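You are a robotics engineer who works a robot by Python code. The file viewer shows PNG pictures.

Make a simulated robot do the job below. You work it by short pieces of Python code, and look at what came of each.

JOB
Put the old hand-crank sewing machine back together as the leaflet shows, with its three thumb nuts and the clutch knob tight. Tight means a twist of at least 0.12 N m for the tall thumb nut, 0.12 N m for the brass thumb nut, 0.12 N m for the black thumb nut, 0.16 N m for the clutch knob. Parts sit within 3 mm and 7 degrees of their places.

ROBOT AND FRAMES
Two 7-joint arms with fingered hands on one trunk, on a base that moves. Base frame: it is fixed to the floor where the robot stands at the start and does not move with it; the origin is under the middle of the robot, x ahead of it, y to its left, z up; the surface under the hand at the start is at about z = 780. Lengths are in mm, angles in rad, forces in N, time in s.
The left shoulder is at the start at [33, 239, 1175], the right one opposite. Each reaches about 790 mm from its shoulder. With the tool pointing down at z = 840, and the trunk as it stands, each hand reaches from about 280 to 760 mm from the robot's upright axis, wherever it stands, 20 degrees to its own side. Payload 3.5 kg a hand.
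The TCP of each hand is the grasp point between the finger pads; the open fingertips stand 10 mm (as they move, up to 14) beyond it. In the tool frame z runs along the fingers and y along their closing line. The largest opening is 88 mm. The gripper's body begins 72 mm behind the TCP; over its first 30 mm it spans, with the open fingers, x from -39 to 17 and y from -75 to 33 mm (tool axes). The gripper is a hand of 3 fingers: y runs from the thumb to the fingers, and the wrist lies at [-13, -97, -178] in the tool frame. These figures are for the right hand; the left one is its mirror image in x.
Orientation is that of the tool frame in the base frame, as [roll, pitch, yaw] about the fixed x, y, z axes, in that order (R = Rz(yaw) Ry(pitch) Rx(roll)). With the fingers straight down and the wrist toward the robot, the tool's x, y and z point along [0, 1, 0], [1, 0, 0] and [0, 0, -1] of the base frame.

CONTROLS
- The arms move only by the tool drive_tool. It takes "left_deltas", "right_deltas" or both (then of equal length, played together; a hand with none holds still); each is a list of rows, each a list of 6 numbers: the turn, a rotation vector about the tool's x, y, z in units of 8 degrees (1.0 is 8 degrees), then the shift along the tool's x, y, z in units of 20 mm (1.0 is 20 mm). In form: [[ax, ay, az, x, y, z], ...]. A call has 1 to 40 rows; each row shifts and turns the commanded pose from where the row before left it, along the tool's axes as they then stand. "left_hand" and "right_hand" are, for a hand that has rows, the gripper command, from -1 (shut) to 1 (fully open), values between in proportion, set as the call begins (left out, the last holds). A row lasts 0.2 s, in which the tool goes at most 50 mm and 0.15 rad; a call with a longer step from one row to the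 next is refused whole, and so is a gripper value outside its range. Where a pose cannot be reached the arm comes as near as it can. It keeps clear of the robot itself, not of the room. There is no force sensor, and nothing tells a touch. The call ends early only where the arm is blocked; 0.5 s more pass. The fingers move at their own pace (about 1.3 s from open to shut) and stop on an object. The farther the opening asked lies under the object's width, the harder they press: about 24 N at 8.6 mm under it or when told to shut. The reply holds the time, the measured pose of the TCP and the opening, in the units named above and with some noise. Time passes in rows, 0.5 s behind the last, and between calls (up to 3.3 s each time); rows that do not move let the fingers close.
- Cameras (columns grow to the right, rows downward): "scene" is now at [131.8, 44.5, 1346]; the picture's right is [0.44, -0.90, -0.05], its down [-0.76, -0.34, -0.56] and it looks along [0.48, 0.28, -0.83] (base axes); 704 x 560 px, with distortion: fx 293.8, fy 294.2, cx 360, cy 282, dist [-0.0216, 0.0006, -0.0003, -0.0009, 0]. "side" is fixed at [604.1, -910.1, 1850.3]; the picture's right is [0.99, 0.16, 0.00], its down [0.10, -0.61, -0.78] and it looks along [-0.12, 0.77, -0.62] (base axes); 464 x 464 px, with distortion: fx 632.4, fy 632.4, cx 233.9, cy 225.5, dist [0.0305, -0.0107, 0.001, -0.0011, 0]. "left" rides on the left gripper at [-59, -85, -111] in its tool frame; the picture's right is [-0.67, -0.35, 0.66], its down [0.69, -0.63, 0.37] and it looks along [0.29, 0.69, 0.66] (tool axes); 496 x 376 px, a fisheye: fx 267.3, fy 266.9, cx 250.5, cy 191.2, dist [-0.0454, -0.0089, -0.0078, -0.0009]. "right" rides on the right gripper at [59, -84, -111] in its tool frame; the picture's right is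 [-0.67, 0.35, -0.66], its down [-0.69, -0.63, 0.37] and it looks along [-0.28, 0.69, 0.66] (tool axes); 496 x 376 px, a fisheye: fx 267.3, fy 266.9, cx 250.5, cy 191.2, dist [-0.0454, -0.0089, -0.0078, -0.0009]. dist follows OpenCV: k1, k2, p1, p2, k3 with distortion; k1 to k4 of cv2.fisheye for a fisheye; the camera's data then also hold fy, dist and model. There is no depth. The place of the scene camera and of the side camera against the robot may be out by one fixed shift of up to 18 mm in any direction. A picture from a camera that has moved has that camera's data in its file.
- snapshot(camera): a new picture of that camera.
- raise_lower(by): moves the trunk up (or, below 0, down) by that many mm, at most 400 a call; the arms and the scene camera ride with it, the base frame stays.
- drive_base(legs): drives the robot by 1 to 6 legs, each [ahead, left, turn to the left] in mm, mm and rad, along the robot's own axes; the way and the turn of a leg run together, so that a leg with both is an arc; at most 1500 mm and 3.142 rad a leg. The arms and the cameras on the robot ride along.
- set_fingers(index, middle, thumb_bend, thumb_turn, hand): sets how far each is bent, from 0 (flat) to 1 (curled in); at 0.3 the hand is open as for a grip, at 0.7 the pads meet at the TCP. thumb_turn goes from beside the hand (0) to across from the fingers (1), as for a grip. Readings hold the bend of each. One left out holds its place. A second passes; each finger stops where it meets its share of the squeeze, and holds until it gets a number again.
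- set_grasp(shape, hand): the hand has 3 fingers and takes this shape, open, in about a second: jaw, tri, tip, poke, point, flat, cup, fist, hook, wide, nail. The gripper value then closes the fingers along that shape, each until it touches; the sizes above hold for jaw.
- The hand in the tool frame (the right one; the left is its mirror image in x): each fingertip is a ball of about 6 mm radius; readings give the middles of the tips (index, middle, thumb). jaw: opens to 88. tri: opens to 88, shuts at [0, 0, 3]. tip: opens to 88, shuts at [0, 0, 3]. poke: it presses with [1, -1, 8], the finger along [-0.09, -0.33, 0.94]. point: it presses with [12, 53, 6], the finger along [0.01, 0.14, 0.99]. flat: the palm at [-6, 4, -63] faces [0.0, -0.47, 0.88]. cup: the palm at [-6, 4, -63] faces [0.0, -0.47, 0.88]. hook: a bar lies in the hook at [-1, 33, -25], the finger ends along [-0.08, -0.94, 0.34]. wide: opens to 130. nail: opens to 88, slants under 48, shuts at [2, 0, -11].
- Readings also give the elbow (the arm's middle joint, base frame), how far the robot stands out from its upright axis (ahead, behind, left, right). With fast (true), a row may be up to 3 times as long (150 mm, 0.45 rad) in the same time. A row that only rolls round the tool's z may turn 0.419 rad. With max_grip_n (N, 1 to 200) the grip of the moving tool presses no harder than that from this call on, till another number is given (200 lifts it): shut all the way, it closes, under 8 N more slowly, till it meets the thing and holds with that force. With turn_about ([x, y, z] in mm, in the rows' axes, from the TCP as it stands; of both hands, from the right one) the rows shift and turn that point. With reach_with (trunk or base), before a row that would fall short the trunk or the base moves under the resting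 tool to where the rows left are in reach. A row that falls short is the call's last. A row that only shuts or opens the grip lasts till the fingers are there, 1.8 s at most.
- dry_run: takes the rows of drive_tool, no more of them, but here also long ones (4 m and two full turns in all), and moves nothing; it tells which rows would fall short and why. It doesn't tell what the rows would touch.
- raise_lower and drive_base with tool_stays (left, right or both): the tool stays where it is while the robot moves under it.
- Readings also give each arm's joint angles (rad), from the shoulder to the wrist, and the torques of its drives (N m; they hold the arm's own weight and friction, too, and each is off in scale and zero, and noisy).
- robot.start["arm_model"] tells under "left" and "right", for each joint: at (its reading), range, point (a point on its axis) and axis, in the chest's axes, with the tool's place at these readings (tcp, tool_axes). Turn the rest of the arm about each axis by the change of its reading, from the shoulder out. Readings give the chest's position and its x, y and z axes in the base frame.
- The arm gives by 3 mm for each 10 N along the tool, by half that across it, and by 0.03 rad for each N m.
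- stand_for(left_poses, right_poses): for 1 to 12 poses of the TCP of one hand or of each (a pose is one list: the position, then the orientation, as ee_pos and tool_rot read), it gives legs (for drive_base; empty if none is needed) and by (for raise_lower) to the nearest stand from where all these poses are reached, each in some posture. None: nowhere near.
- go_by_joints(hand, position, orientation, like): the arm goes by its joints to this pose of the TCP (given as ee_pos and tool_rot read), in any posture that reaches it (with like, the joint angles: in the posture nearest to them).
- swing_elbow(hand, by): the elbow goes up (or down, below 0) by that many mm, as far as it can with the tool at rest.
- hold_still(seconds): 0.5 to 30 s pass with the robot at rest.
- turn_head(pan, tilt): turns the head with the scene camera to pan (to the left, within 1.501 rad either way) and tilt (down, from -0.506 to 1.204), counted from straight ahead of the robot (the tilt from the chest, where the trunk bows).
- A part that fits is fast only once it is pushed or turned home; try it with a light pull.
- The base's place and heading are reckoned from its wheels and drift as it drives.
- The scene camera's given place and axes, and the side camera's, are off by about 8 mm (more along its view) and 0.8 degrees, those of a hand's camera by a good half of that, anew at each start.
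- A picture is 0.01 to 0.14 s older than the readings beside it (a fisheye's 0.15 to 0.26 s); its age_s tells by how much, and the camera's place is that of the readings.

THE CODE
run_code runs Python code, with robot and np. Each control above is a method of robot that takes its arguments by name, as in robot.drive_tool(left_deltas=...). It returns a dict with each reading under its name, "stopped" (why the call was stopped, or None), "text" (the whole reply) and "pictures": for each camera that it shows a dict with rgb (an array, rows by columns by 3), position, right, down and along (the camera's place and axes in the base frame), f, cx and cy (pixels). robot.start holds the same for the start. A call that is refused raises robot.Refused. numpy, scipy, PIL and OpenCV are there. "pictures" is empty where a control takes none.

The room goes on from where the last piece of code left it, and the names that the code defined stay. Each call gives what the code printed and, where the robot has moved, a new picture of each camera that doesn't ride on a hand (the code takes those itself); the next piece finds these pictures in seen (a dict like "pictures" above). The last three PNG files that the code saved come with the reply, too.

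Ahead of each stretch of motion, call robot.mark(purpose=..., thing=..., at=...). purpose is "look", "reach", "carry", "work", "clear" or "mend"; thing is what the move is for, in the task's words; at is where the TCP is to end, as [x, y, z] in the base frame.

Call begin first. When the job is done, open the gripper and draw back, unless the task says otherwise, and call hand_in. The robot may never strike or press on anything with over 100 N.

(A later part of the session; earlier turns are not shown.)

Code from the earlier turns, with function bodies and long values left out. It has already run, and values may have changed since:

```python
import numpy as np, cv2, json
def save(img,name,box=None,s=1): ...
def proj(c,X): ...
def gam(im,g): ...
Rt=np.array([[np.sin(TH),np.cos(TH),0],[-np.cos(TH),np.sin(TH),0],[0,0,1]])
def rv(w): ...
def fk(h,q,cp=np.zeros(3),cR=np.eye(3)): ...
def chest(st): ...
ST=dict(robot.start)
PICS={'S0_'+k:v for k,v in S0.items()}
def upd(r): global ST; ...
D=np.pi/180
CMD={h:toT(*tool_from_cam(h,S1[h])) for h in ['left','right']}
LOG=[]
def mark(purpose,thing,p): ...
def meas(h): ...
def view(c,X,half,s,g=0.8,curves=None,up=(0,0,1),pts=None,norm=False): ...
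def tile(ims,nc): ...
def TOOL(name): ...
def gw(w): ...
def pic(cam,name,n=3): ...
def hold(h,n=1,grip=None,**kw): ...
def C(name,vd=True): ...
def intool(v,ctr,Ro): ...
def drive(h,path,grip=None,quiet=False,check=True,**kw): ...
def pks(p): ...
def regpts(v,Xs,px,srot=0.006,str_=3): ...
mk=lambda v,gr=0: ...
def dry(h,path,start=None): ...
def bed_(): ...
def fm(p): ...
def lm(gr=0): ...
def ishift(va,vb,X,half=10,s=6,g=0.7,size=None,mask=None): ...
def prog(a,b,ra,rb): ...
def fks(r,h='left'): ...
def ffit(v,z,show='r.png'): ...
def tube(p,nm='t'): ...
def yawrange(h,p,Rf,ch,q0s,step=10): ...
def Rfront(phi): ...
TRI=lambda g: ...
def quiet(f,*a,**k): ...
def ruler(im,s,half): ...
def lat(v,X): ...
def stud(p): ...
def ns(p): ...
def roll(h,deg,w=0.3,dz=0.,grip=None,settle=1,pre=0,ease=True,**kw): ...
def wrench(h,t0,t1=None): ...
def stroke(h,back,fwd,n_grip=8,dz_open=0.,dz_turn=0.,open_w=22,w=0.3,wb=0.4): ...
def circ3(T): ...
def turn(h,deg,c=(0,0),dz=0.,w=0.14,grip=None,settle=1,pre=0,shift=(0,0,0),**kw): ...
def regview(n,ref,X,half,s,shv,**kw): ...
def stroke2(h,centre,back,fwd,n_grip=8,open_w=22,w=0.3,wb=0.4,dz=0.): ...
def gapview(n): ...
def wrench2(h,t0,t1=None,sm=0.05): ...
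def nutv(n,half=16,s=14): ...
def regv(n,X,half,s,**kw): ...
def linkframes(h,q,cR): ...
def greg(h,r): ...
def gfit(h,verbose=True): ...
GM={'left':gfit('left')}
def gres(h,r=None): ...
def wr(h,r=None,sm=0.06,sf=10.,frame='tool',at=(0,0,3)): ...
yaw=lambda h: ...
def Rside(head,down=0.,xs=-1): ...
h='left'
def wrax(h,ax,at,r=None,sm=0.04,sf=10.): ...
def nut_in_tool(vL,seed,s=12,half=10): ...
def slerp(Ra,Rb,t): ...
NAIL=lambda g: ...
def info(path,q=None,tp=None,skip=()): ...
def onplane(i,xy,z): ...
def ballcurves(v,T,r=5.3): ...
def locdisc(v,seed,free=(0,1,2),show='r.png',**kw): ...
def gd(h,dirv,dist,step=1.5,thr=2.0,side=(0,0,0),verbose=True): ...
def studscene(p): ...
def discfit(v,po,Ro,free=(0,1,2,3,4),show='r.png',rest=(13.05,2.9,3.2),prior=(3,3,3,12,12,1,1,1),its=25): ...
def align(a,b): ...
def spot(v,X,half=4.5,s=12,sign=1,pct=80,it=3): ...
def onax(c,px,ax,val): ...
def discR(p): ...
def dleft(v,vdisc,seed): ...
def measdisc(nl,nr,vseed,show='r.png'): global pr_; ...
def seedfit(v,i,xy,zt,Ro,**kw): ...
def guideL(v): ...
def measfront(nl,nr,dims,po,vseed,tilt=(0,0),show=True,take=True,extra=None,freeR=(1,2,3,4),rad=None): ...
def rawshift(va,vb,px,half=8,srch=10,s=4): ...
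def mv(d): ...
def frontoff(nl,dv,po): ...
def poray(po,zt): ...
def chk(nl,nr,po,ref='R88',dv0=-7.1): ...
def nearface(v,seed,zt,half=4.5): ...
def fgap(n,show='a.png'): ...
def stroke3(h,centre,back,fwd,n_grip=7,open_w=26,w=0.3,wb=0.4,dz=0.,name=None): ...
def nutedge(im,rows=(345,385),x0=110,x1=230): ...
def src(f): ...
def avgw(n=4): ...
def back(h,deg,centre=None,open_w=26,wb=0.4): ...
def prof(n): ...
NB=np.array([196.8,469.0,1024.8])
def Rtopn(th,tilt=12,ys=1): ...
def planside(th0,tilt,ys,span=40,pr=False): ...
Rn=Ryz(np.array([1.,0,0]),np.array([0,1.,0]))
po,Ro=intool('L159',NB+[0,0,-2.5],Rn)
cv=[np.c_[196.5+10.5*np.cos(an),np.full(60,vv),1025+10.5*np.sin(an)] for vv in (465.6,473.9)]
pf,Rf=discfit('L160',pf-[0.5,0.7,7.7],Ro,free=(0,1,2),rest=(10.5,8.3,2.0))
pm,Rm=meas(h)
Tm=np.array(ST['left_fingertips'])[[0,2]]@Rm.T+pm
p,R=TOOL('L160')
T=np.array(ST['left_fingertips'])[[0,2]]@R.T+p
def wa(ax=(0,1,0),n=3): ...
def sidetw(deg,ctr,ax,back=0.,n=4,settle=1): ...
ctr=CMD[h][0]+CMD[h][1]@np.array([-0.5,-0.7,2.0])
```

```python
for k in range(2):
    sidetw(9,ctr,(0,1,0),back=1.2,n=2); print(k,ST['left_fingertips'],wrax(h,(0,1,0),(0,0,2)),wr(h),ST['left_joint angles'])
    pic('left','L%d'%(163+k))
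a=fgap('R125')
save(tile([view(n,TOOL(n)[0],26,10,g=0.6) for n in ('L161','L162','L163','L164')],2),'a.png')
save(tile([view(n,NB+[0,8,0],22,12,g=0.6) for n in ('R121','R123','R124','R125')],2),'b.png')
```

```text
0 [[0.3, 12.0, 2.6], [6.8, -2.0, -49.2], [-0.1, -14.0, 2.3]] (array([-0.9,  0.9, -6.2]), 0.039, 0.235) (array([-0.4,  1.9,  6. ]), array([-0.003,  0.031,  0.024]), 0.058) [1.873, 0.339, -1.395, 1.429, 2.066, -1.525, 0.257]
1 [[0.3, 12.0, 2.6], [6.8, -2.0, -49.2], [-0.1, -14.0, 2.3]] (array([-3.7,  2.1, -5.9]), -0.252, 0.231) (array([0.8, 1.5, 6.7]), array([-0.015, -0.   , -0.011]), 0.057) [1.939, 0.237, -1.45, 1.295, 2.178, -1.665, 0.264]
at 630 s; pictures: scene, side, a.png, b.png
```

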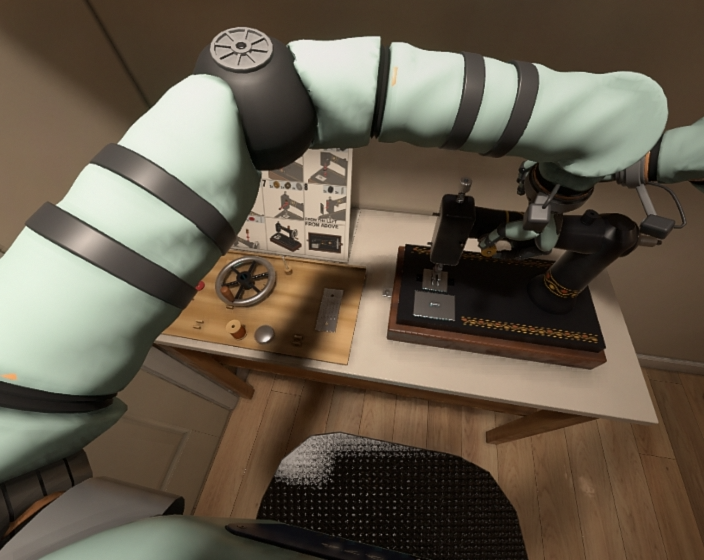

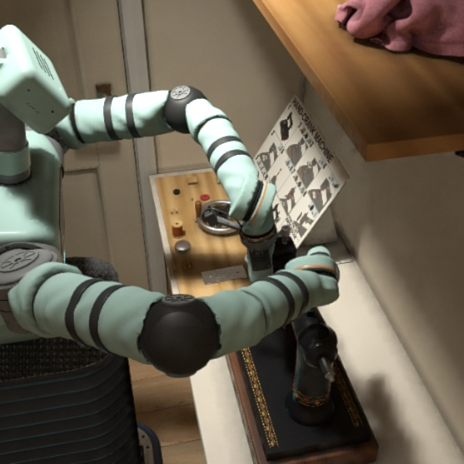

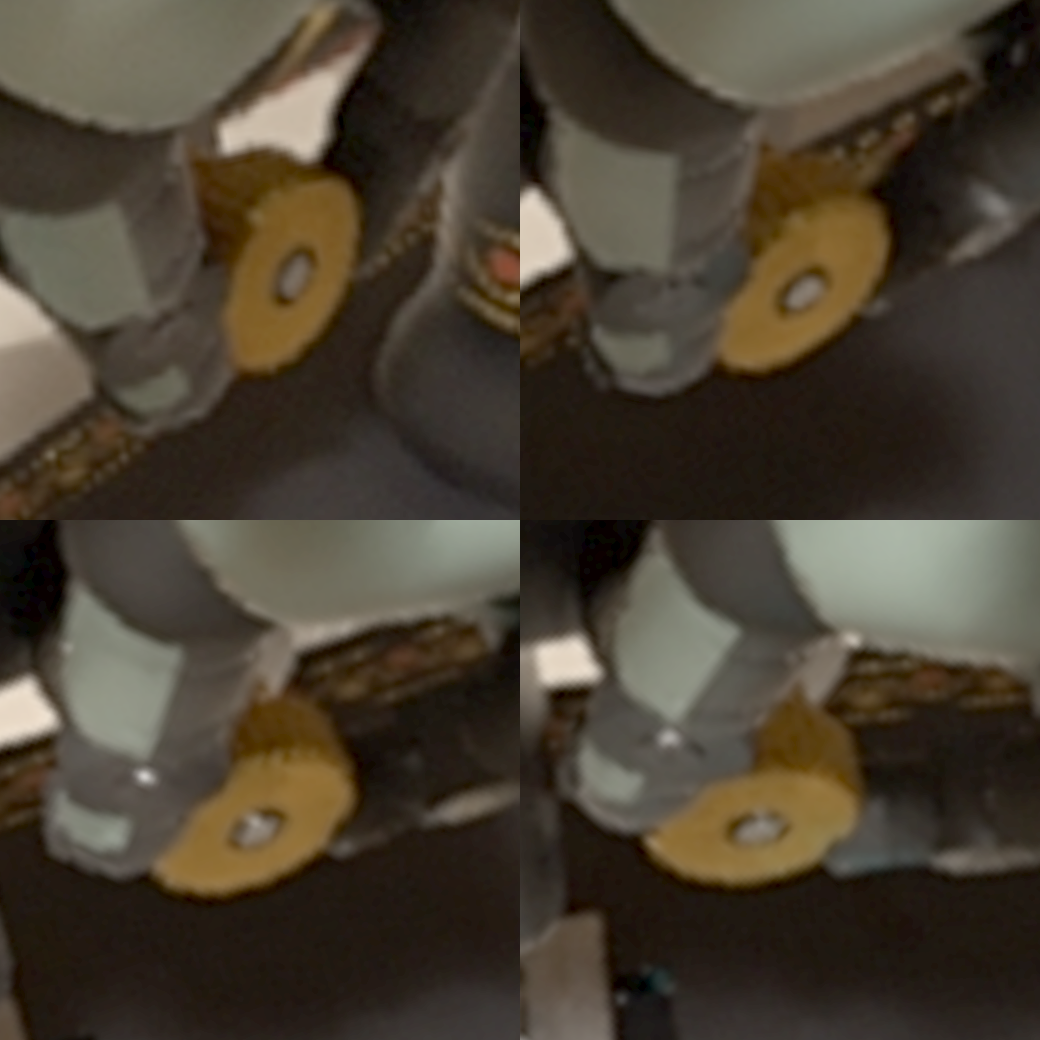

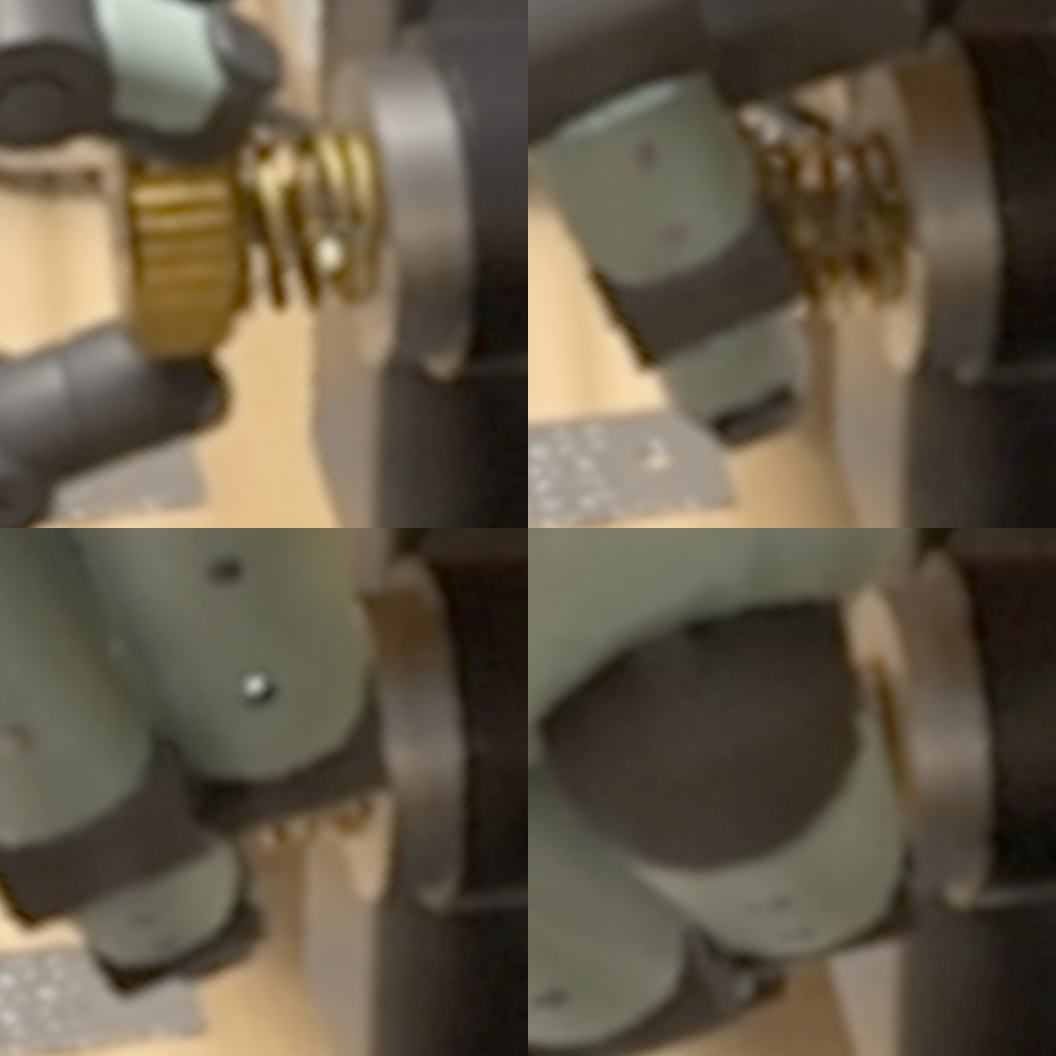

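```python
def samp(c,X,sh=None):
    uv=proj(c,X.reshape(-1,3)).astype(np.float32).reshape(X.shape[:-1]+(2,)); return cv2.remap(c['rgb'],uv[...,0],uv[...,1],cv2.INTER_CUBIC)
faces=[];sides=[];CT={}
for n in ['L159','L160','L161','L162','L163','L164']:
    c=C(n); X=np.array([195.6,465.1,1022.1])
    for it in range(2):
        g=np.arange(-14,14,1/12.); P=X+np.stack(np.broadcast_arrays(g[None,:],0*g[:,None],-g[:,None]),-1); im=samp(c,P).astype(float)
        # centre: the steel stud tip within the brass face
        sat=(im[...,0]-im[...,2])/(im[...,0]+im[...,2]+1); yy,xx=np.meshgrid(g,g,indexing='ij')
        k=np.zeros((121,121),np.float32); cv2.circle(k,(60,60),60,-1,-1); cv2.circle(k,(60,60),34,2,-1); k-=k.mean()*(k!=0)*k.size/(k!=0).sum()
        sc_=cv2.filter2D(-sat.astype(np.float32),-1,k); sc_[(np.hypot(xx,yy)>7)]=-1e9; j,i=np.unravel_index(sc_.argmax(),sc_.shape); X=X+[g[i],0,-g[j]]
    CT[n]=X; P=X+np.stack(np.broadcast_arrays(g[None,:],0*g[:,None],-g[:,None]),-1); faces.append(gam(samp(c,P),0.6))
    an=np.arange(-110,50,0.16)*D; vv=np.arange(-1.5,9,1/12.)
    P=X+np.stack(np.broadcast_arrays(10.5*np.sin(an)[None],vv[:,None],10.5*np.cos(an)[None]),-1); s=samp(c,P).astype(float).mean(2)
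    s=(s/cv2.GaussianBlur(s,(0,0),25)-1)*400+128; sides.append(np.repeat(np.clip(s,0,255).astype(np.uint8)[...,None],3,2)); print(n,X.round(1))
save(tile(faces,3),'a.png'); save(tile(sides,1),'b.png')
```

```text
L159 [ 195.9  465.1 1021.5]
L160 [ 195.7  465.1 1021. ]
L161 [ 194.4  465.1 1023.9]
L162 [ 195.9  465.1 1021.7]
L163 [ 196.   465.1 1023.2]
L164 [ 194.7  465.1 1025.3]
at 630 s; pictures: a.png, b.png
```

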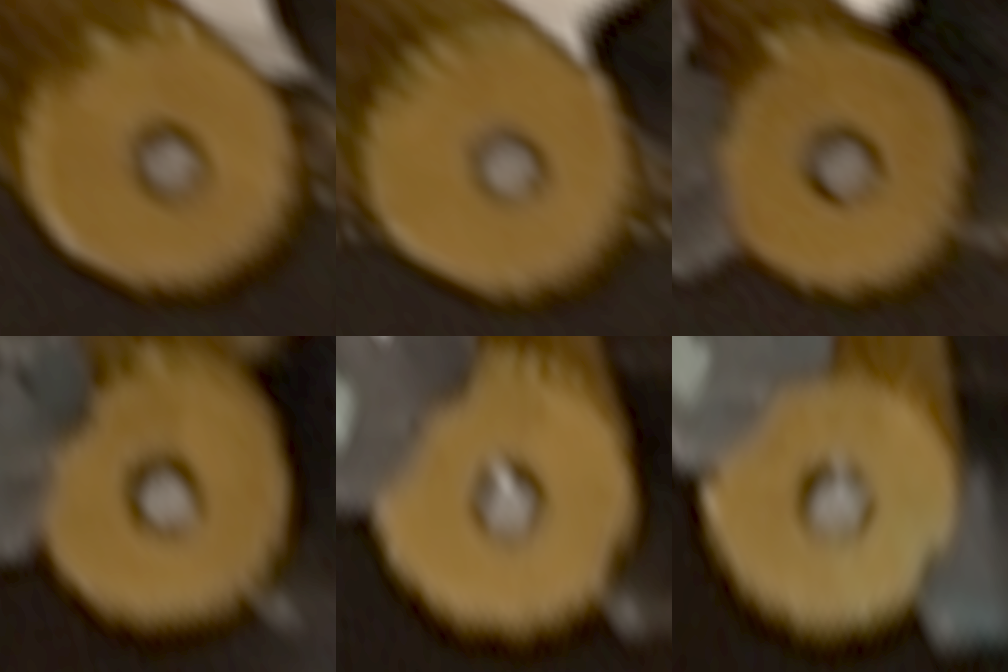

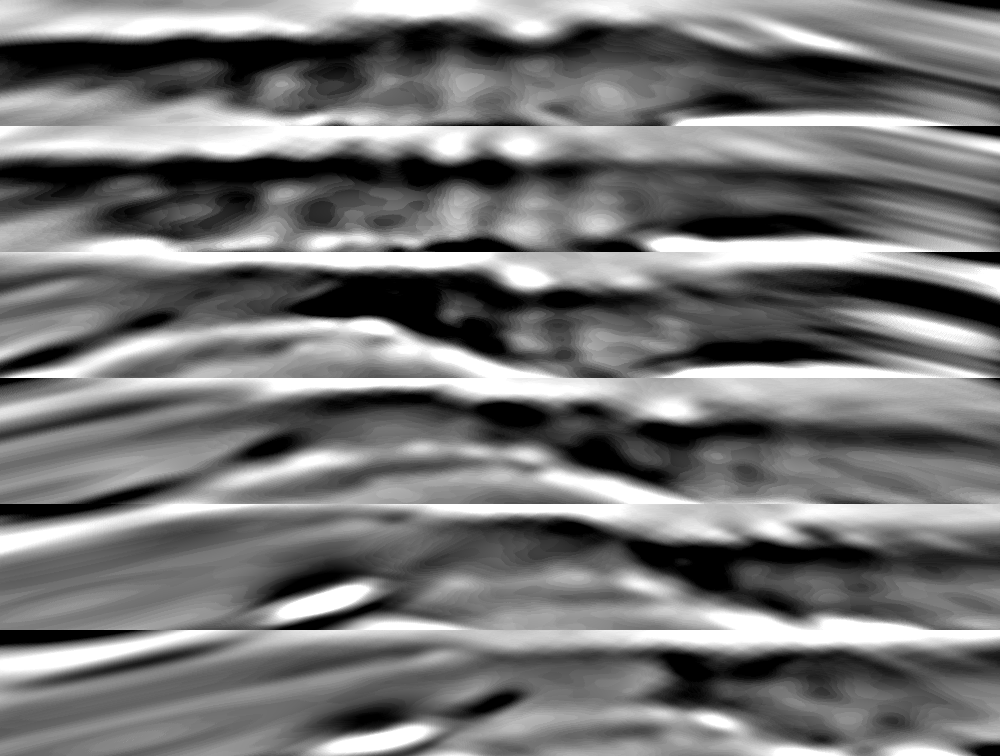

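```python
pic('left','L165',n=14)
c=C('L165'); px=proj(c,CT['L164'])[0]; print(px)
def crop(n,box,s=14,hp=True):
    im=PICS[n]['rgb'][box[1]:box[3],box[0]:box[2]].astype(np.float32); im=cv2.resize(im,None,fx=s,fy=s,interpolation=cv2.INTER_CUBIC)
    if hp:
        g=im[...,:2].mean(2)+2; r=(g/cv2.GaussianBlur(g,(0,0),s*2.0)-1)*700+128; im=np.repeat(r[...,None],3,2)
    else: im=gam(np.clip(im,0,255).astype(np.uint8),0.6)
    return np.clip(im,0,255).astype(np.uint8)
bx=(int(px[0])-24,int(px[1])-24,int(px[0])+18,int(px[1])+18)
save(tile([crop(n,bx,9) for n in ('L160','L161','L162','L163','L165')]+[crop('L165',bx,9,False)],3),'a.png')
```

```text
[264.762 235.197]
at 630 s; pictures: a.png
```

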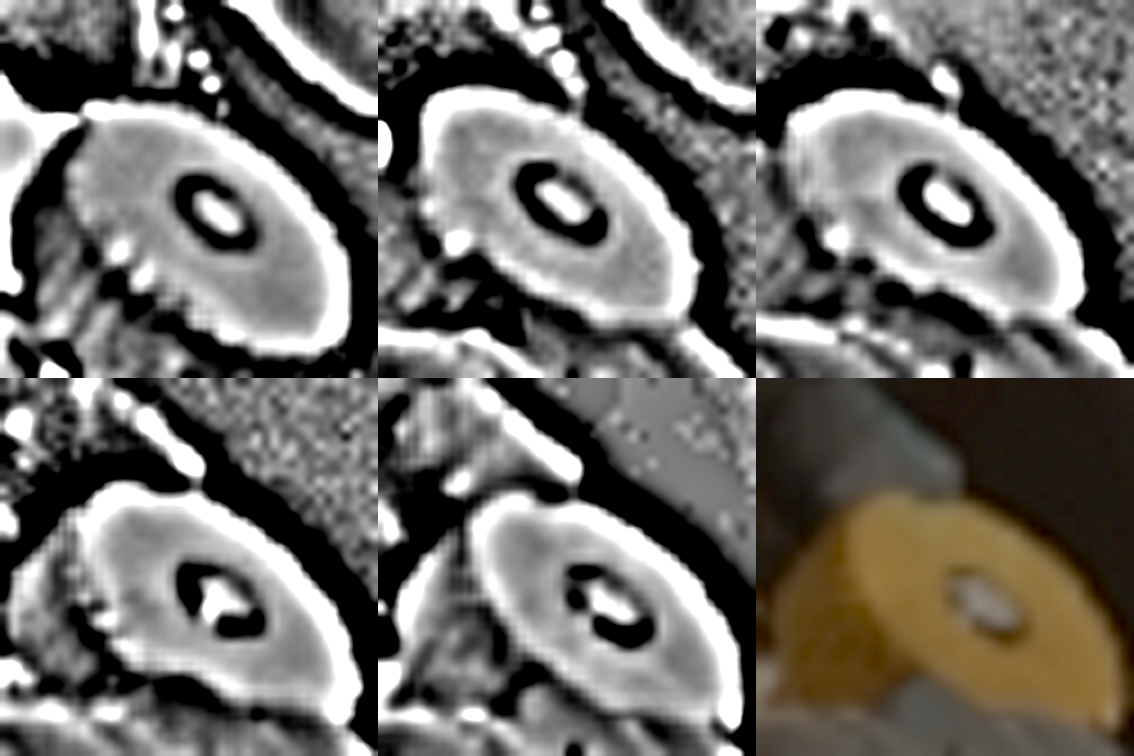

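```python
Ra=Rtopn(-8,12,1); pa=np.array([197.2,469.6,1025.0])-Ra[:,2]*1.3
p,R=CMD[h]; c0=np.array([196.8,469.3,1023.3])
path=[(p,R)]*2
for s in (0.1,0.27,0.45,0.63,0.8,0.93,1.0):
    Rn_=slerp(R,Ra,s); off=(1-s)*(R.T@(p-c0))+s*(Ra.T@(pa-c0)); path.append((c0+Rn_@off,Rn_))
drive(h,path+[path[-1]],grip=gw(29))
pic('left','L166',n=8)
po,Ro=intool('L166',np.array([195.6,469.25,1022.1]),Rn); pf,Rf=discfit('L166',po,Ro,free=(0,1,2),rest=(10.5,8.3,2.0)); print(ST['left_fingertips'])
def ribs(n,X=None,a0=-75,a1=15):
    c=C(n); X=np.array([195.6,465.1,1022.1]) if X is None else X
    for it in range(2):
        g=np.arange(-14,14,1/12.); P=X+np.stack(np.broadcast_arrays(g[None,:],0*g[:,None],-g[:,None]),-1); im=samp(c,P).astype(float)
        sat=(im[...,0]-im[...,2])/(im[...,0]+im[...,2]+1); yy,xx=np.meshgrid(g,g,indexing='ij')
        k=np.zeros((121,121),np.float32); cv2.circle(k,(60,60),60,-1,-1); cv2.circle(k,(60,60),34,2,-1); k-=k.mean()*(k!=0)*k.size/(k!=0).sum()
        sc_=cv2.filter2D(-sat.astype(np.float32),-1,k); sc_[(np.hypot(xx,yy)>7)]=-1e9; j,i=np.unravel_index(sc_.argmax(),sc_.shape); X=X+[g[i],0,-g[j]]
    an=np.arange(a0,a1,0.1)*D; vv=np.arange(-1.5,8,1/12.); cf=dict(c); cf['rgb']=c['rgb'].astype(np.float32)
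    P=X+np.stack(np.broadcast_arrays(10.5*np.sin(an)[None],vv[:,None],10.5*np.cos(an)[None]),-1); s=samp(cf,P)[...,:2].mean(2)
    s=(s/cv2.GaussianBlur(s,(0,0),sigmaX=55,sigmaY=1)-1)*900+128; o=np.repeat(np.clip(s,0,255).astype(np.uint8)[...,None],3,2).copy()
    for a in range(a0,a1,5): cv2.line(o,(int((a-a0)*10),0),(int((a-a0)*10),6),(0,255,255),1)
    cv2.putText(o,n,(2,20),0,.5,(255,0,0),1); return o
save(tile([ribs(n) for n in ('L159','L160','L161','L166')],1),'a.png')
```

```text
left t 633.9 pos [ 195.052  467.706 1027.4  ] err [-1.972 -1.623  1.141] rot err deg [0.259 0.183 0.405] w 31.2 q [1.494, 0.621, -1.168, 1.798, 1.639, -0.988, 0.147] elb [-207.  377. 1172.] chest z 1179.7
L166 in tool [-0.7 -2.3 -0.2] axis [0.977 0.006 0.213] tilt x,y deg [77.7  0.3]
[[-0.1, 21.6, 3.1], [6.2, -3.9, -40.4], [0.6, -22.1, 2.2]]
at 634 s; pictures: scene, side, r.png, a.png
```

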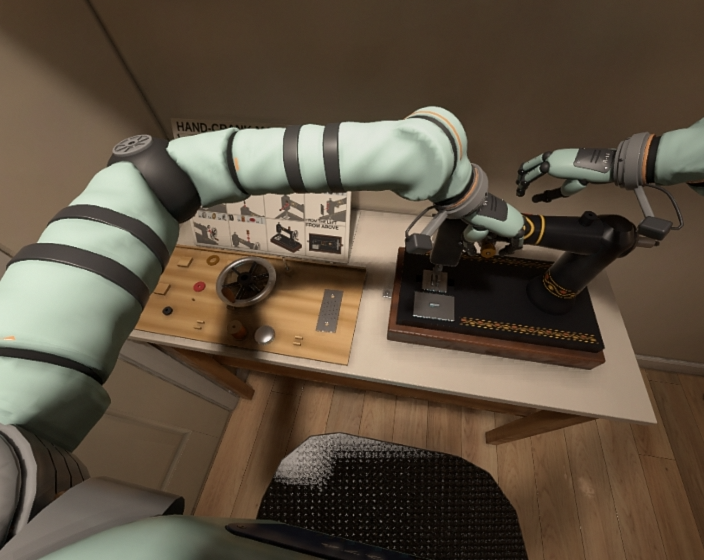

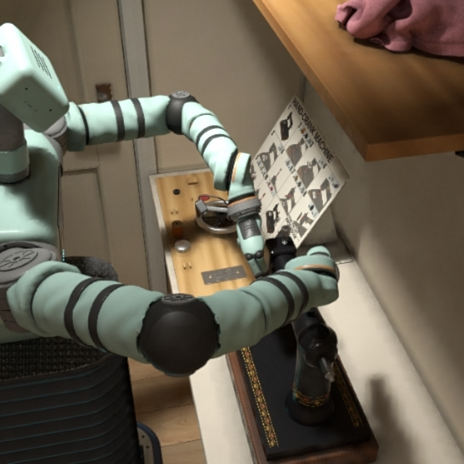

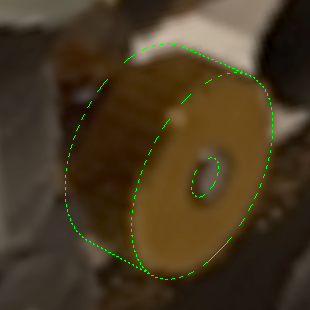

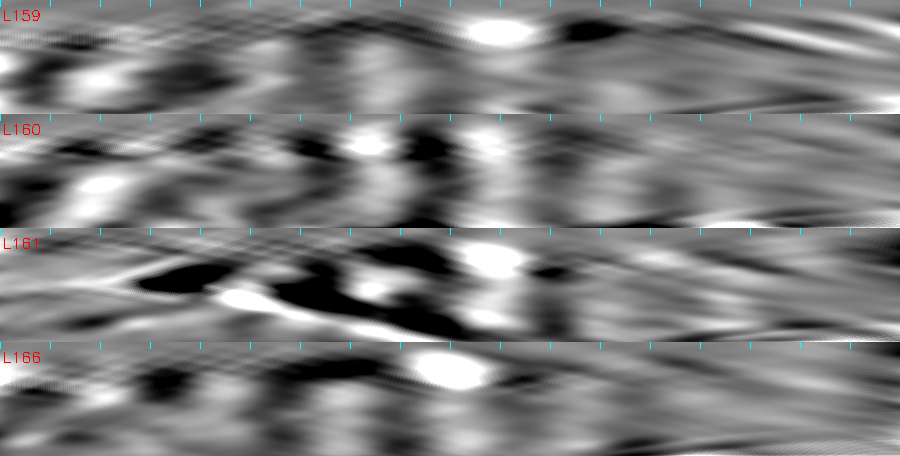

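```python
p,R=CMD[h]; p1=p-R[:,2]*1.8
drive(h,[(p1,R)]*4,grip=-1,max_grip_n=200,quiet=True); print('shut',ST['left_fingertips'],wrax(h,(0,1,0),(0,0,2)),wr(h))
pic('left','L167',n=5)
ctr=np.array([196.7,469.4,1023.6])
sidetw(17,ctr,(0,1,0),back=1.0,n=3,settle=0); print('17',ST['left_fingertips'],wrax(h,(0,1,0),(0,0,2)),wr(h))
pic('left','L168',n=8)
save(tile([ribs(n,a0=-65,a1=25) for n in ('L160','L166','L167','L168')],1),'a.png')
save(tile([view(n,TOOL(n)[0],26,10,g=0.6) for n in ('L167','L168')],2),'b.png')
```

```text
shut [[-0.2, 13.1, 3.3], [6.7, -3.5, -42.3], [0.2, -14.0, 1.9]] (array([-0.2, -0.7, -0.9]), -0.007, 0.217) (array([-0.8, -0.2,  0.7]), array([-0.011, -0.013,  0.082]), 0.061)
17 [[-0.2, 13.1, 3.3], [6.6, -1.9, -48.8], [-1.2, -14.5, 1.5]] (array([ 0.1, -0.5, -3.9]), -0.097, 0.232) (array([-1.1,  1.2,  3.6]), array([-0.011, -0.022,  0.047]), 0.06)
at 636 s; pictures: scene, side, a.png, b.png
```

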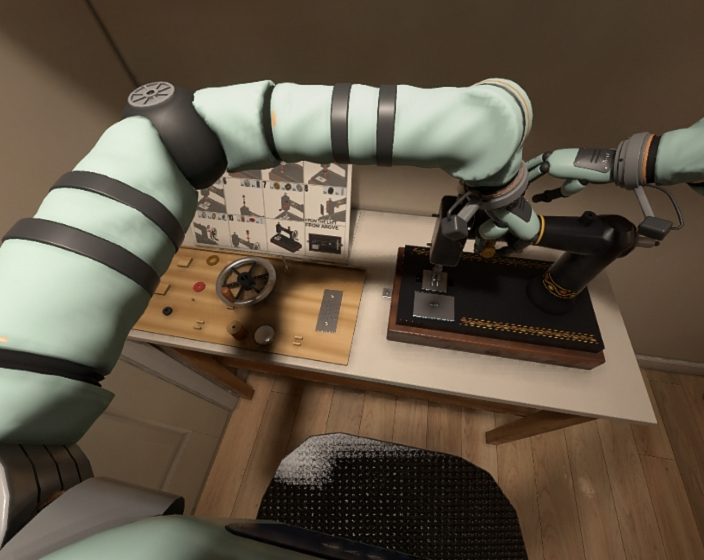

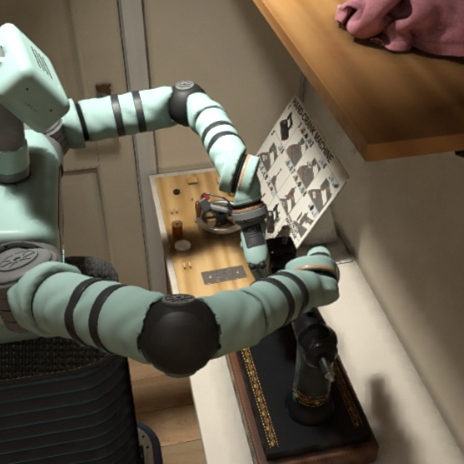

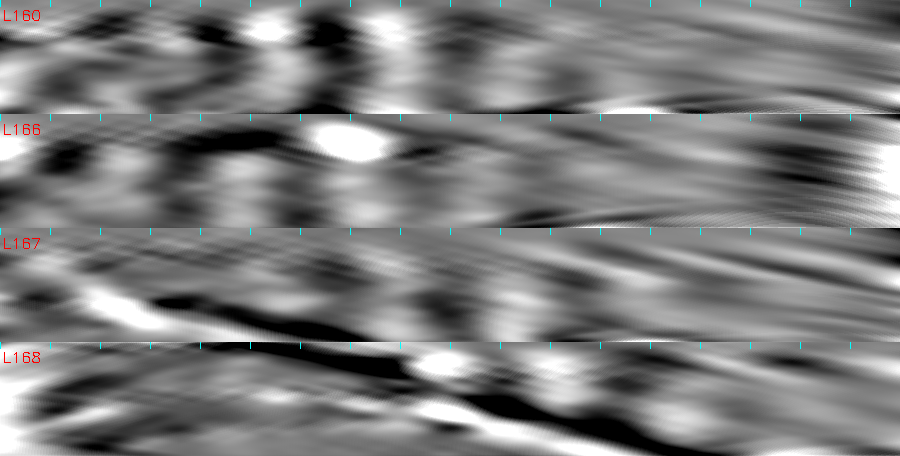

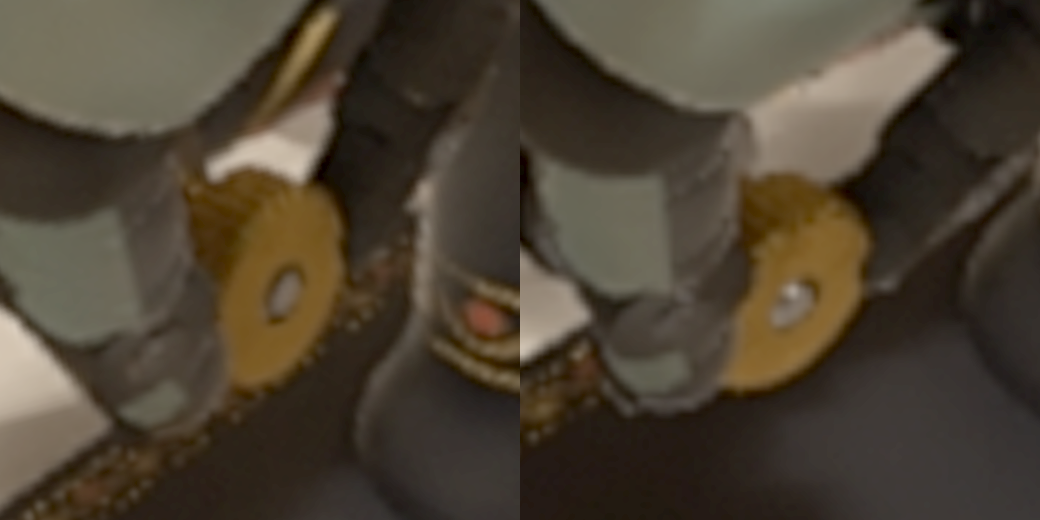

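```python
nm=['L168']
for k in range(3):
    sidetw(4,ctr,(0,1,0),back=0.15,n=1,settle=0); print(k,ST['left_fingertips'],wrax(h,(0,1,0),(0,0,2)),wr(h))
    pic('left','L%d'%(169+k),n=8); nm.append('L%d'%(169+k))
save(tile([ribs(n,a0=-45,a1=45) for n in nm],1),'a.png')
px=proj(C('L168'),[195.6,465.1,1022.1])[0]; bx=(int(px[0])-24,int(px[1])-20,int(px[0])+12,int(px[1])+16)
save(tile([crop(n,bx,8) for n in nm]+[crop(n,bx,8,False) for n in nm],4),'b.png')
```

```text
0 [[-0.2, 13.1, 3.3], [6.6, -1.9, -48.8], [-1.5, -15.4, 3.7]] (array([ 2.6, -0.4, -2.3]), 0.003, 0.235) (array([-0.6,  3.1,  1.6]), array([-0.004, -0.035,  0.053]), 0.059)
1 [[-0.2, 13.1, 3.3], [6.6, -1.9, -48.8], [0.7, -13.4, 2.8]] (array([ 2.1, -1.5,  4.4]), -0.147, 0.235) (array([-0.4,  1.3, -5.2]), array([-0.01 , -0.008,  0.007]), 0.059)
2 [[0.0, 12.5, 3.9], [6.6, -1.9, -48.8], [0.7, -13.4, 2.8]] (array([-0.2, -0.3,  5.7]), -0.262, 0.236) (array([ 0.8, -1.1, -5.6]), array([-0.008,  0.002, -0.067]), 0.059)
at 638 s; pictures: scene, side, a.png, b.png
```

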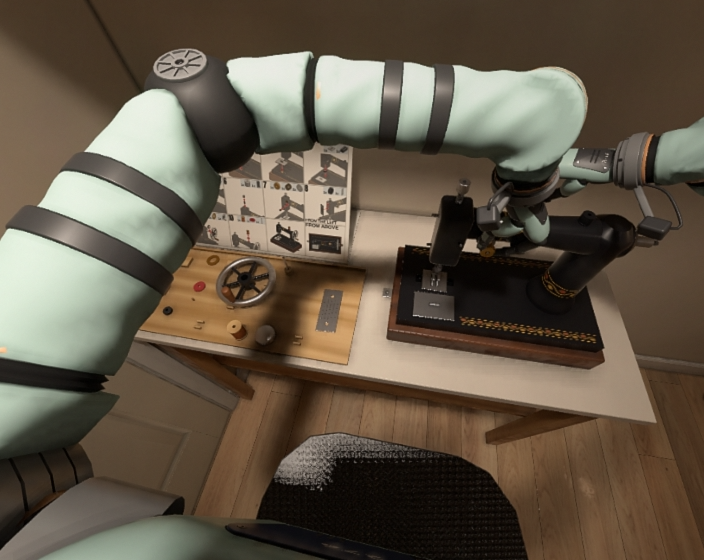

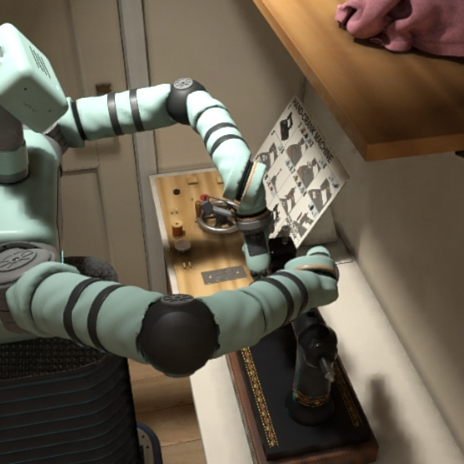

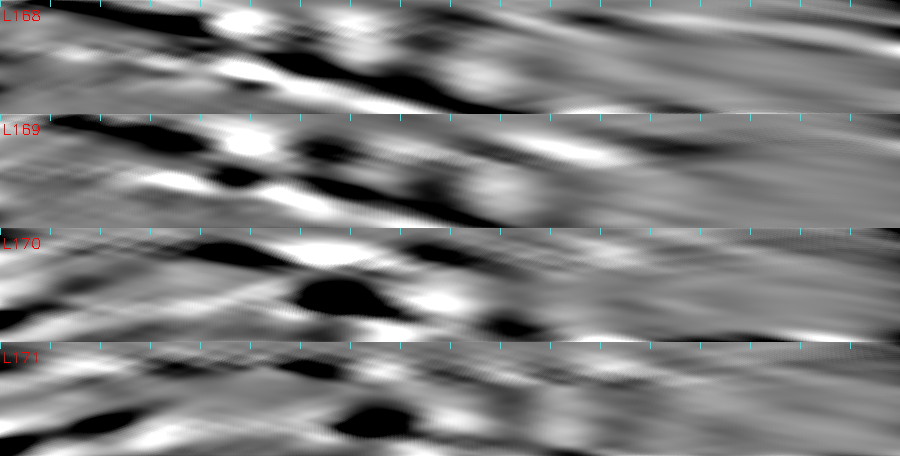

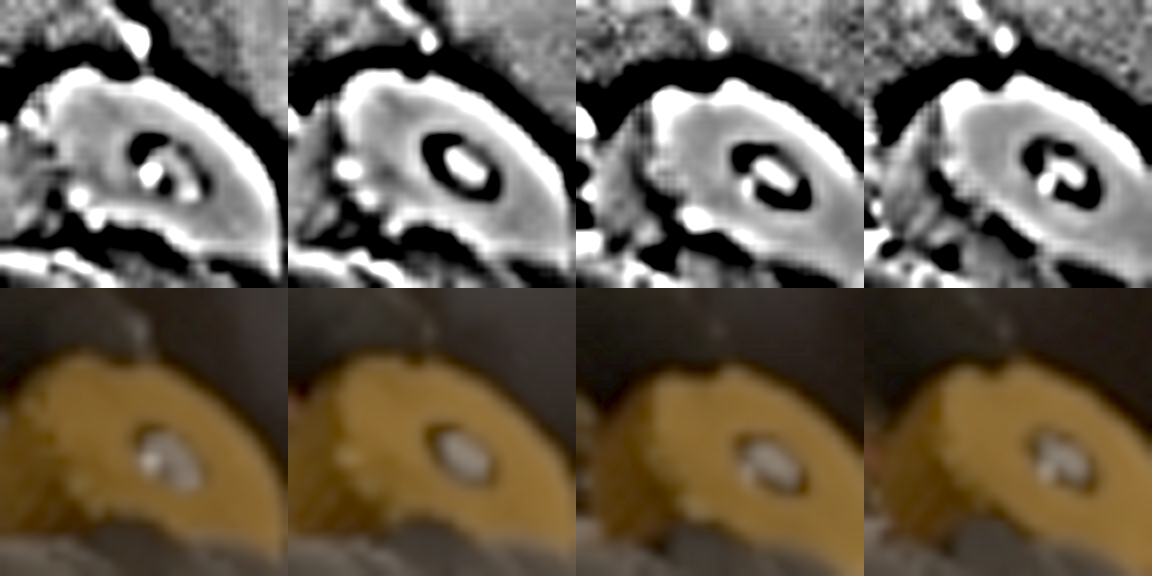

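```python
RD1=[]
for i in range(14):
    r=upd(robot.hold_still(seconds=0.5)); RD1.append({k:v for k,v in r.items() if k not in('pictures','text')}); print(r['clock'],wrax(h,(0,1,0),(0,0,2)),r['left_joint torques'],r['left_fingertips'][0],r['left_fingertips'][2])
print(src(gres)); print(GM['left']['x'][28:],GM['left']['sg'],GM['left']['sc'])
```

```text
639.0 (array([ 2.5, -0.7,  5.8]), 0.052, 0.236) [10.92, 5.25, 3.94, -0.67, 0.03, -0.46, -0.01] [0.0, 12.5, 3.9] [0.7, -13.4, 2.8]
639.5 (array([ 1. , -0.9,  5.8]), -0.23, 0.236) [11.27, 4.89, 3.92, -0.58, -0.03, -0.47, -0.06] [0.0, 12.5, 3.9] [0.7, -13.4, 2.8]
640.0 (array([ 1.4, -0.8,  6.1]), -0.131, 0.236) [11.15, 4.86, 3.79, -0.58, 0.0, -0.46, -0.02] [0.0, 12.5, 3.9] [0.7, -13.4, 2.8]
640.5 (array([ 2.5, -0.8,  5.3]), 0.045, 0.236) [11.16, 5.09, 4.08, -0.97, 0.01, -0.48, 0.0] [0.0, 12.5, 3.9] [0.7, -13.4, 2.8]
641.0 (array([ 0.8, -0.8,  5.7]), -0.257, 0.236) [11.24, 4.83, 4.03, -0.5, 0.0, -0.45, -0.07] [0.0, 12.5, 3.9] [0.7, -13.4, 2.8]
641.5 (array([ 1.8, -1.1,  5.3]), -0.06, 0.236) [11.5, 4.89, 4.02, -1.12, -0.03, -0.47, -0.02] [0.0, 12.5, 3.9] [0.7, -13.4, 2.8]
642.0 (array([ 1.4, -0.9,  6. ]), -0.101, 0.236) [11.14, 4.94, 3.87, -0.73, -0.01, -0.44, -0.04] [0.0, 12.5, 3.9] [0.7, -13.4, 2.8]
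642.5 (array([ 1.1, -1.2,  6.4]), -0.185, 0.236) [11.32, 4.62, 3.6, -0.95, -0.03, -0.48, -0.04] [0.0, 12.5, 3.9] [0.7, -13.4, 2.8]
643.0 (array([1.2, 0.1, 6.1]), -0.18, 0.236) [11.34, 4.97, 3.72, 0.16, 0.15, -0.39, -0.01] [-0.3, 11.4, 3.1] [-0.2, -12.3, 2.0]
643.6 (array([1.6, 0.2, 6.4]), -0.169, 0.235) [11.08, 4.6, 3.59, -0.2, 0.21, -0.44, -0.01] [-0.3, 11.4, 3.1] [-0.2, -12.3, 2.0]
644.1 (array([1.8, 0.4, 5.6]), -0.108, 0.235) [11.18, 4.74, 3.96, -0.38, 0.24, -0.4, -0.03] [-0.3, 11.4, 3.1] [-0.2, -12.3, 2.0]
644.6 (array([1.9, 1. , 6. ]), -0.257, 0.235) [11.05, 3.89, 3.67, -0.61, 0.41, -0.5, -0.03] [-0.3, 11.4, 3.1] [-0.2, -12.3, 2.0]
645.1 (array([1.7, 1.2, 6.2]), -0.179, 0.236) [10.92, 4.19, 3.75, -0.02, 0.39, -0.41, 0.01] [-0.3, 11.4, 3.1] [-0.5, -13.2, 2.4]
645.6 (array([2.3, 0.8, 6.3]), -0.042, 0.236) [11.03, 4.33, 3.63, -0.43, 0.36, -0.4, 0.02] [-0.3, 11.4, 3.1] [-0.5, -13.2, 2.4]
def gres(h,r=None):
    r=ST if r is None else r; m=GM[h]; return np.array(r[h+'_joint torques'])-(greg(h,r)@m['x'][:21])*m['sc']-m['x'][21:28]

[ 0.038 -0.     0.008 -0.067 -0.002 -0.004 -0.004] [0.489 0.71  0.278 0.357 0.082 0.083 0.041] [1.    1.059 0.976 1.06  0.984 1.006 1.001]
at 646 s; pictures: scene, side
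```

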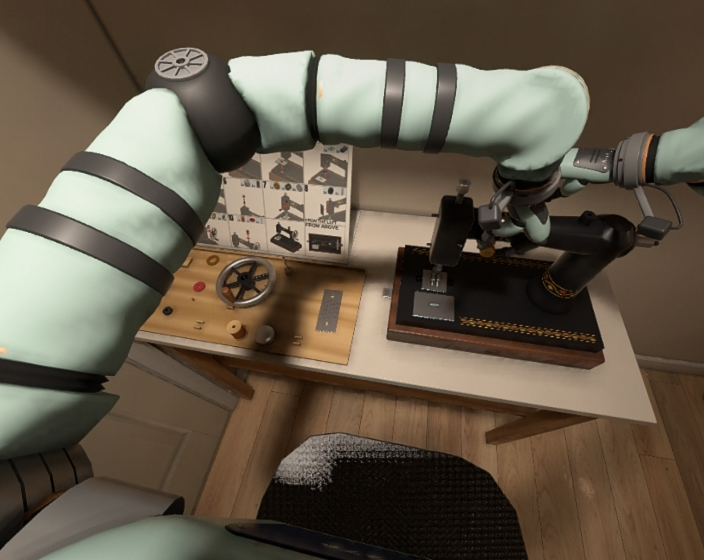

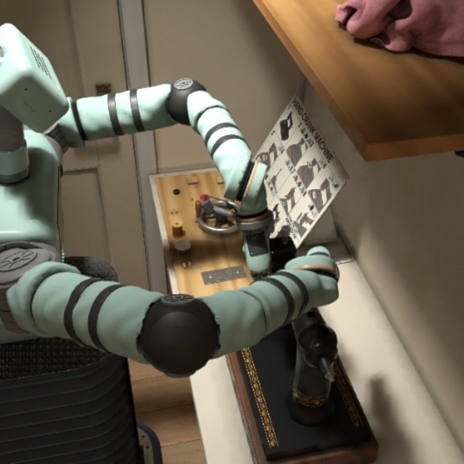

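```python
hold(h,4,grip=gw(32),quiet=True); RD2=[]
for i in range(14):
    r=upd(robot.hold_still(seconds=0.5)); RD2.append({k:v for k,v in r.items() if k not in('pictures','text')})
def wd(RA,RB,ax,at=(0,0,2),sm=0.04):
    r=RB[0]; cp,cR=chest(r); p,R,pts,axs=fk(h,r[h+'_joint angles'],Rt.T@cp,Rt.T@cR); p=p+R@np.array(at,float)
    ax=np.array(ax,float); e1=np.cross(ax,[.3,.5,.8]); e1/=np.linalg.norm(e1); B=np.c_[e1,np.cross(ax,e1),ax]
    J=np.c_[np.cross(axs,p-pts)/1000,axs@B]*GM[h]['sc'][:,None]
    TA=np.array([gres(h,r) for r in RA]); TB=np.array([gres(h,r) for r in RB]); s1=np.maximum(TB.std(0,ddof=1),0.02); sg=s1*np.sqrt(1/len(RA)+1/len(RB))
    A=J/sg[:,None]; pr=np.diag([0.1]*3+[1/sm,1/sm,1.]); H=np.linalg.inv(A.T@A+pr@pr); dt=TA.mean(0)-TB.mean(0); w=-H@A.T@(dt/sg)
    print('F',w[:3].round(2),'M',w[3:].round(3),'+-',np.sqrt(H[5,5]).round(3),'res',((dt+J@w)/sg).round(1),'noise',s1.round(2))
print(np.mean([wrax(h,(0,1,0),(0,0,2),r)[1] for r in RD2]))
wd(RD1[:8],RD2,(0,1,0)); wd(RD1[8:],RD2,(0,1,0))
pic('left','L172',n=10)
save(tile([ribs(n,a0=-55,a1=35) for n in ('L160','L166','L167','L168','L169','L170','L171','L172')],1),'a.png')
save(view('L172',TOOL('L172')[0],26,12,g=0.6),'b.png')
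```

```text
-0.04421428571428571
F [ 2.04 -0.87  5.77] M [-0.005 -0.017 -0.023] +- 0.047 res [ 0.4  0.1 -0.5 -0.1  0.1  0.1 -0.2] noise [0.16 0.13 0.15 0.18 0.02 0.02 0.02]
F [2.48 0.67 5.94] M [-0.008 -0.039 -0.017] +- 0.05 res [ 1.6  0.4 -2.  -0.3  0.2  0.4 -0.4] noise [0.16 0.13 0.15 0.18 0.02 0.02 0.02]
at 654 s; pictures: scene, side, a.png, b.png
```

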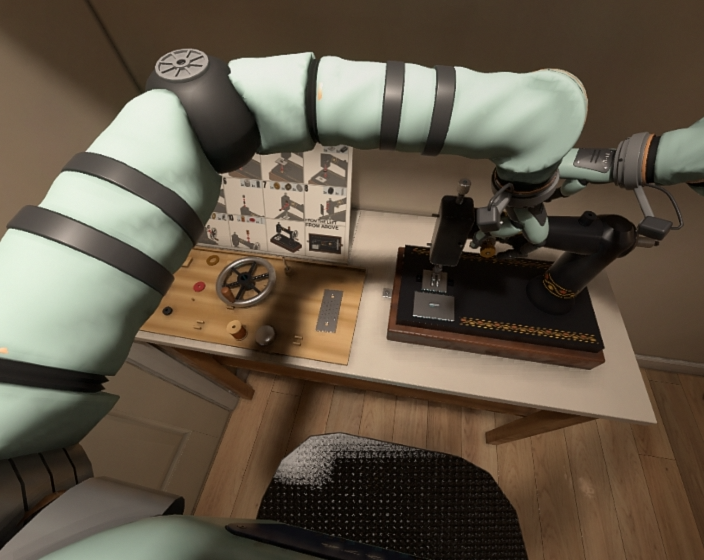

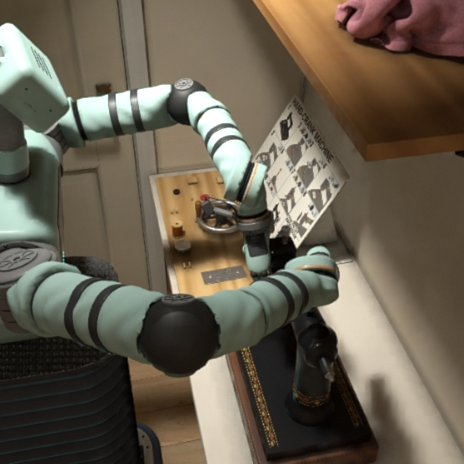

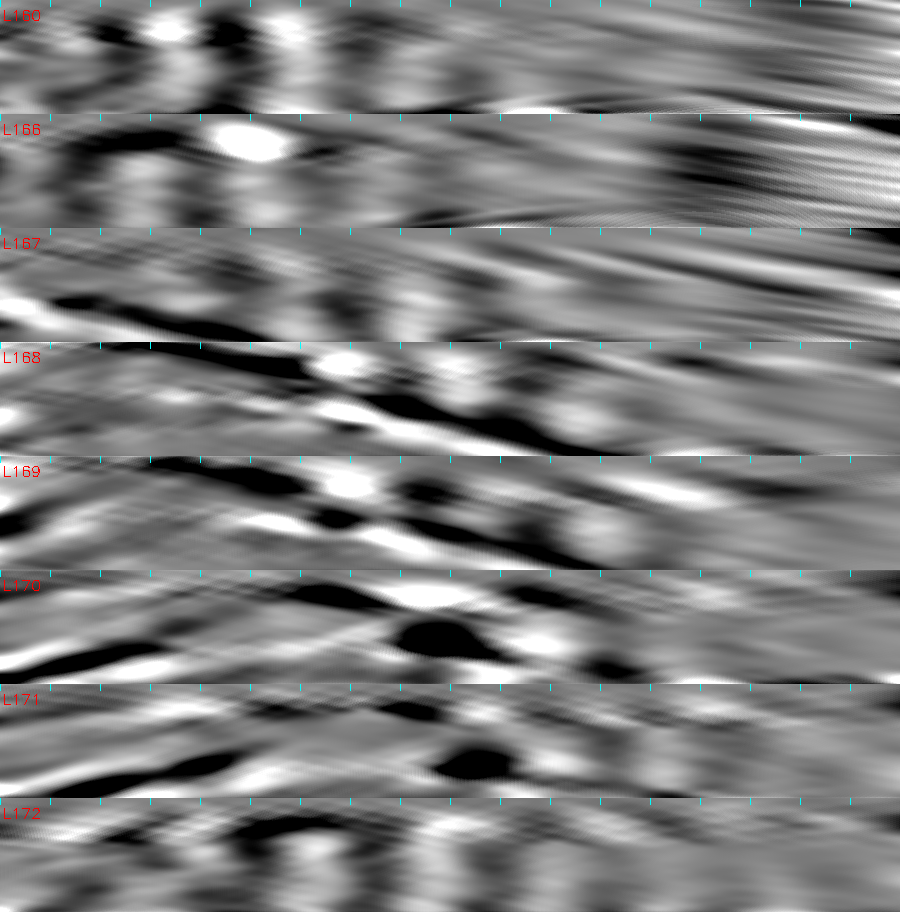

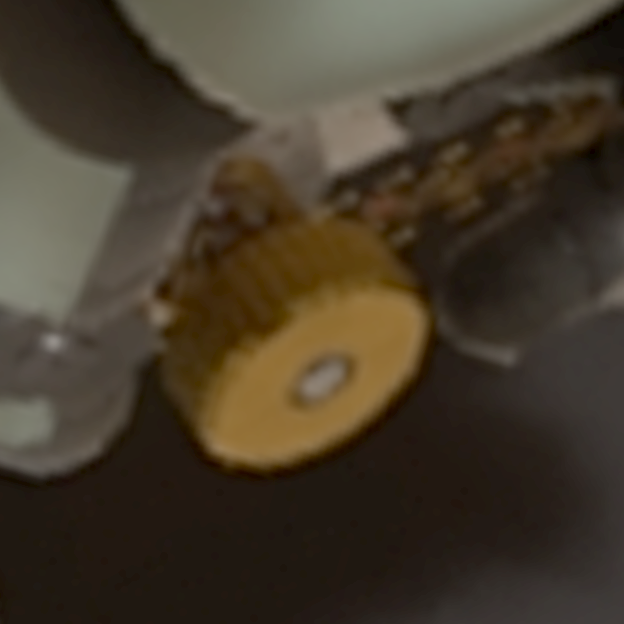

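```python
def sidepass(th0,deg,pa,n=4,backoff=0.8,names=None,ctr=ctr,open_w=32):
    Ra=Rtopn(th0,12,1); p,R=CMD[h]; path=[]
    for s in (0.15,0.42,0.7,0.92,1.0):
        Rn_=slerp(R,Ra,s); off=(1-s)*(R.T@(p-ctr))+s*(Ra.T@(pa-ctr)); path.append((ctr+Rn_@off,Rn_))
    drive(h,path,quiet=True)
    pic('left',names[0],n=8); p,R=CMD[h]
    drive(h,[(p-R[:,2]*1.8,R)]*4,grip=-1,max_grip_n=200,quiet=True); print('shut',ST['left_fingertips'],wrax(h,(0,1,0),(0,0,2)),wr(h)[0])
    sidetw(deg,ctr,(0,1,0),back=backoff,n=n,settle=0); print('tw',ST['left_fingertips'],wrax(h,(0,1,0),(0,0,2)),wr(h)[0])
    hold(h,3,grip=gw(open_w),quiet=True); pic('left',names[1],n=10)
sidepass(-9,30,pa+[0,1.0,0],names=('L173','L174'))
save(tile([ribs(n,a0=-55,a1=35) for n in ('L160','L166','L172','L173','L174')],1),'a.png')
save(tile([view(n,TOOL(n)[0],22,12,g=0.6) for n in ('L172','L174')],2),'b.png')
```

```text
shut [[0.5, 14.7, 2.4], [6.7, -3.8, -43.0], [-0.5, -12.2, 2.3]] (array([ 1.3,  1.1, -1.5]), -0.027, 0.214) [0.8 1.2 1.9]
tw [[-0.4, 11.5, 1.8], [6.4, -1.6, -49.0], [-1.7, -15.6, 3.1]] (array([-0.9,  1.7, -2.3]), -0.298, 0.236) [1.5 1.3 2.4]
at 661 s; pictures: scene, side, a.png, b.png
```

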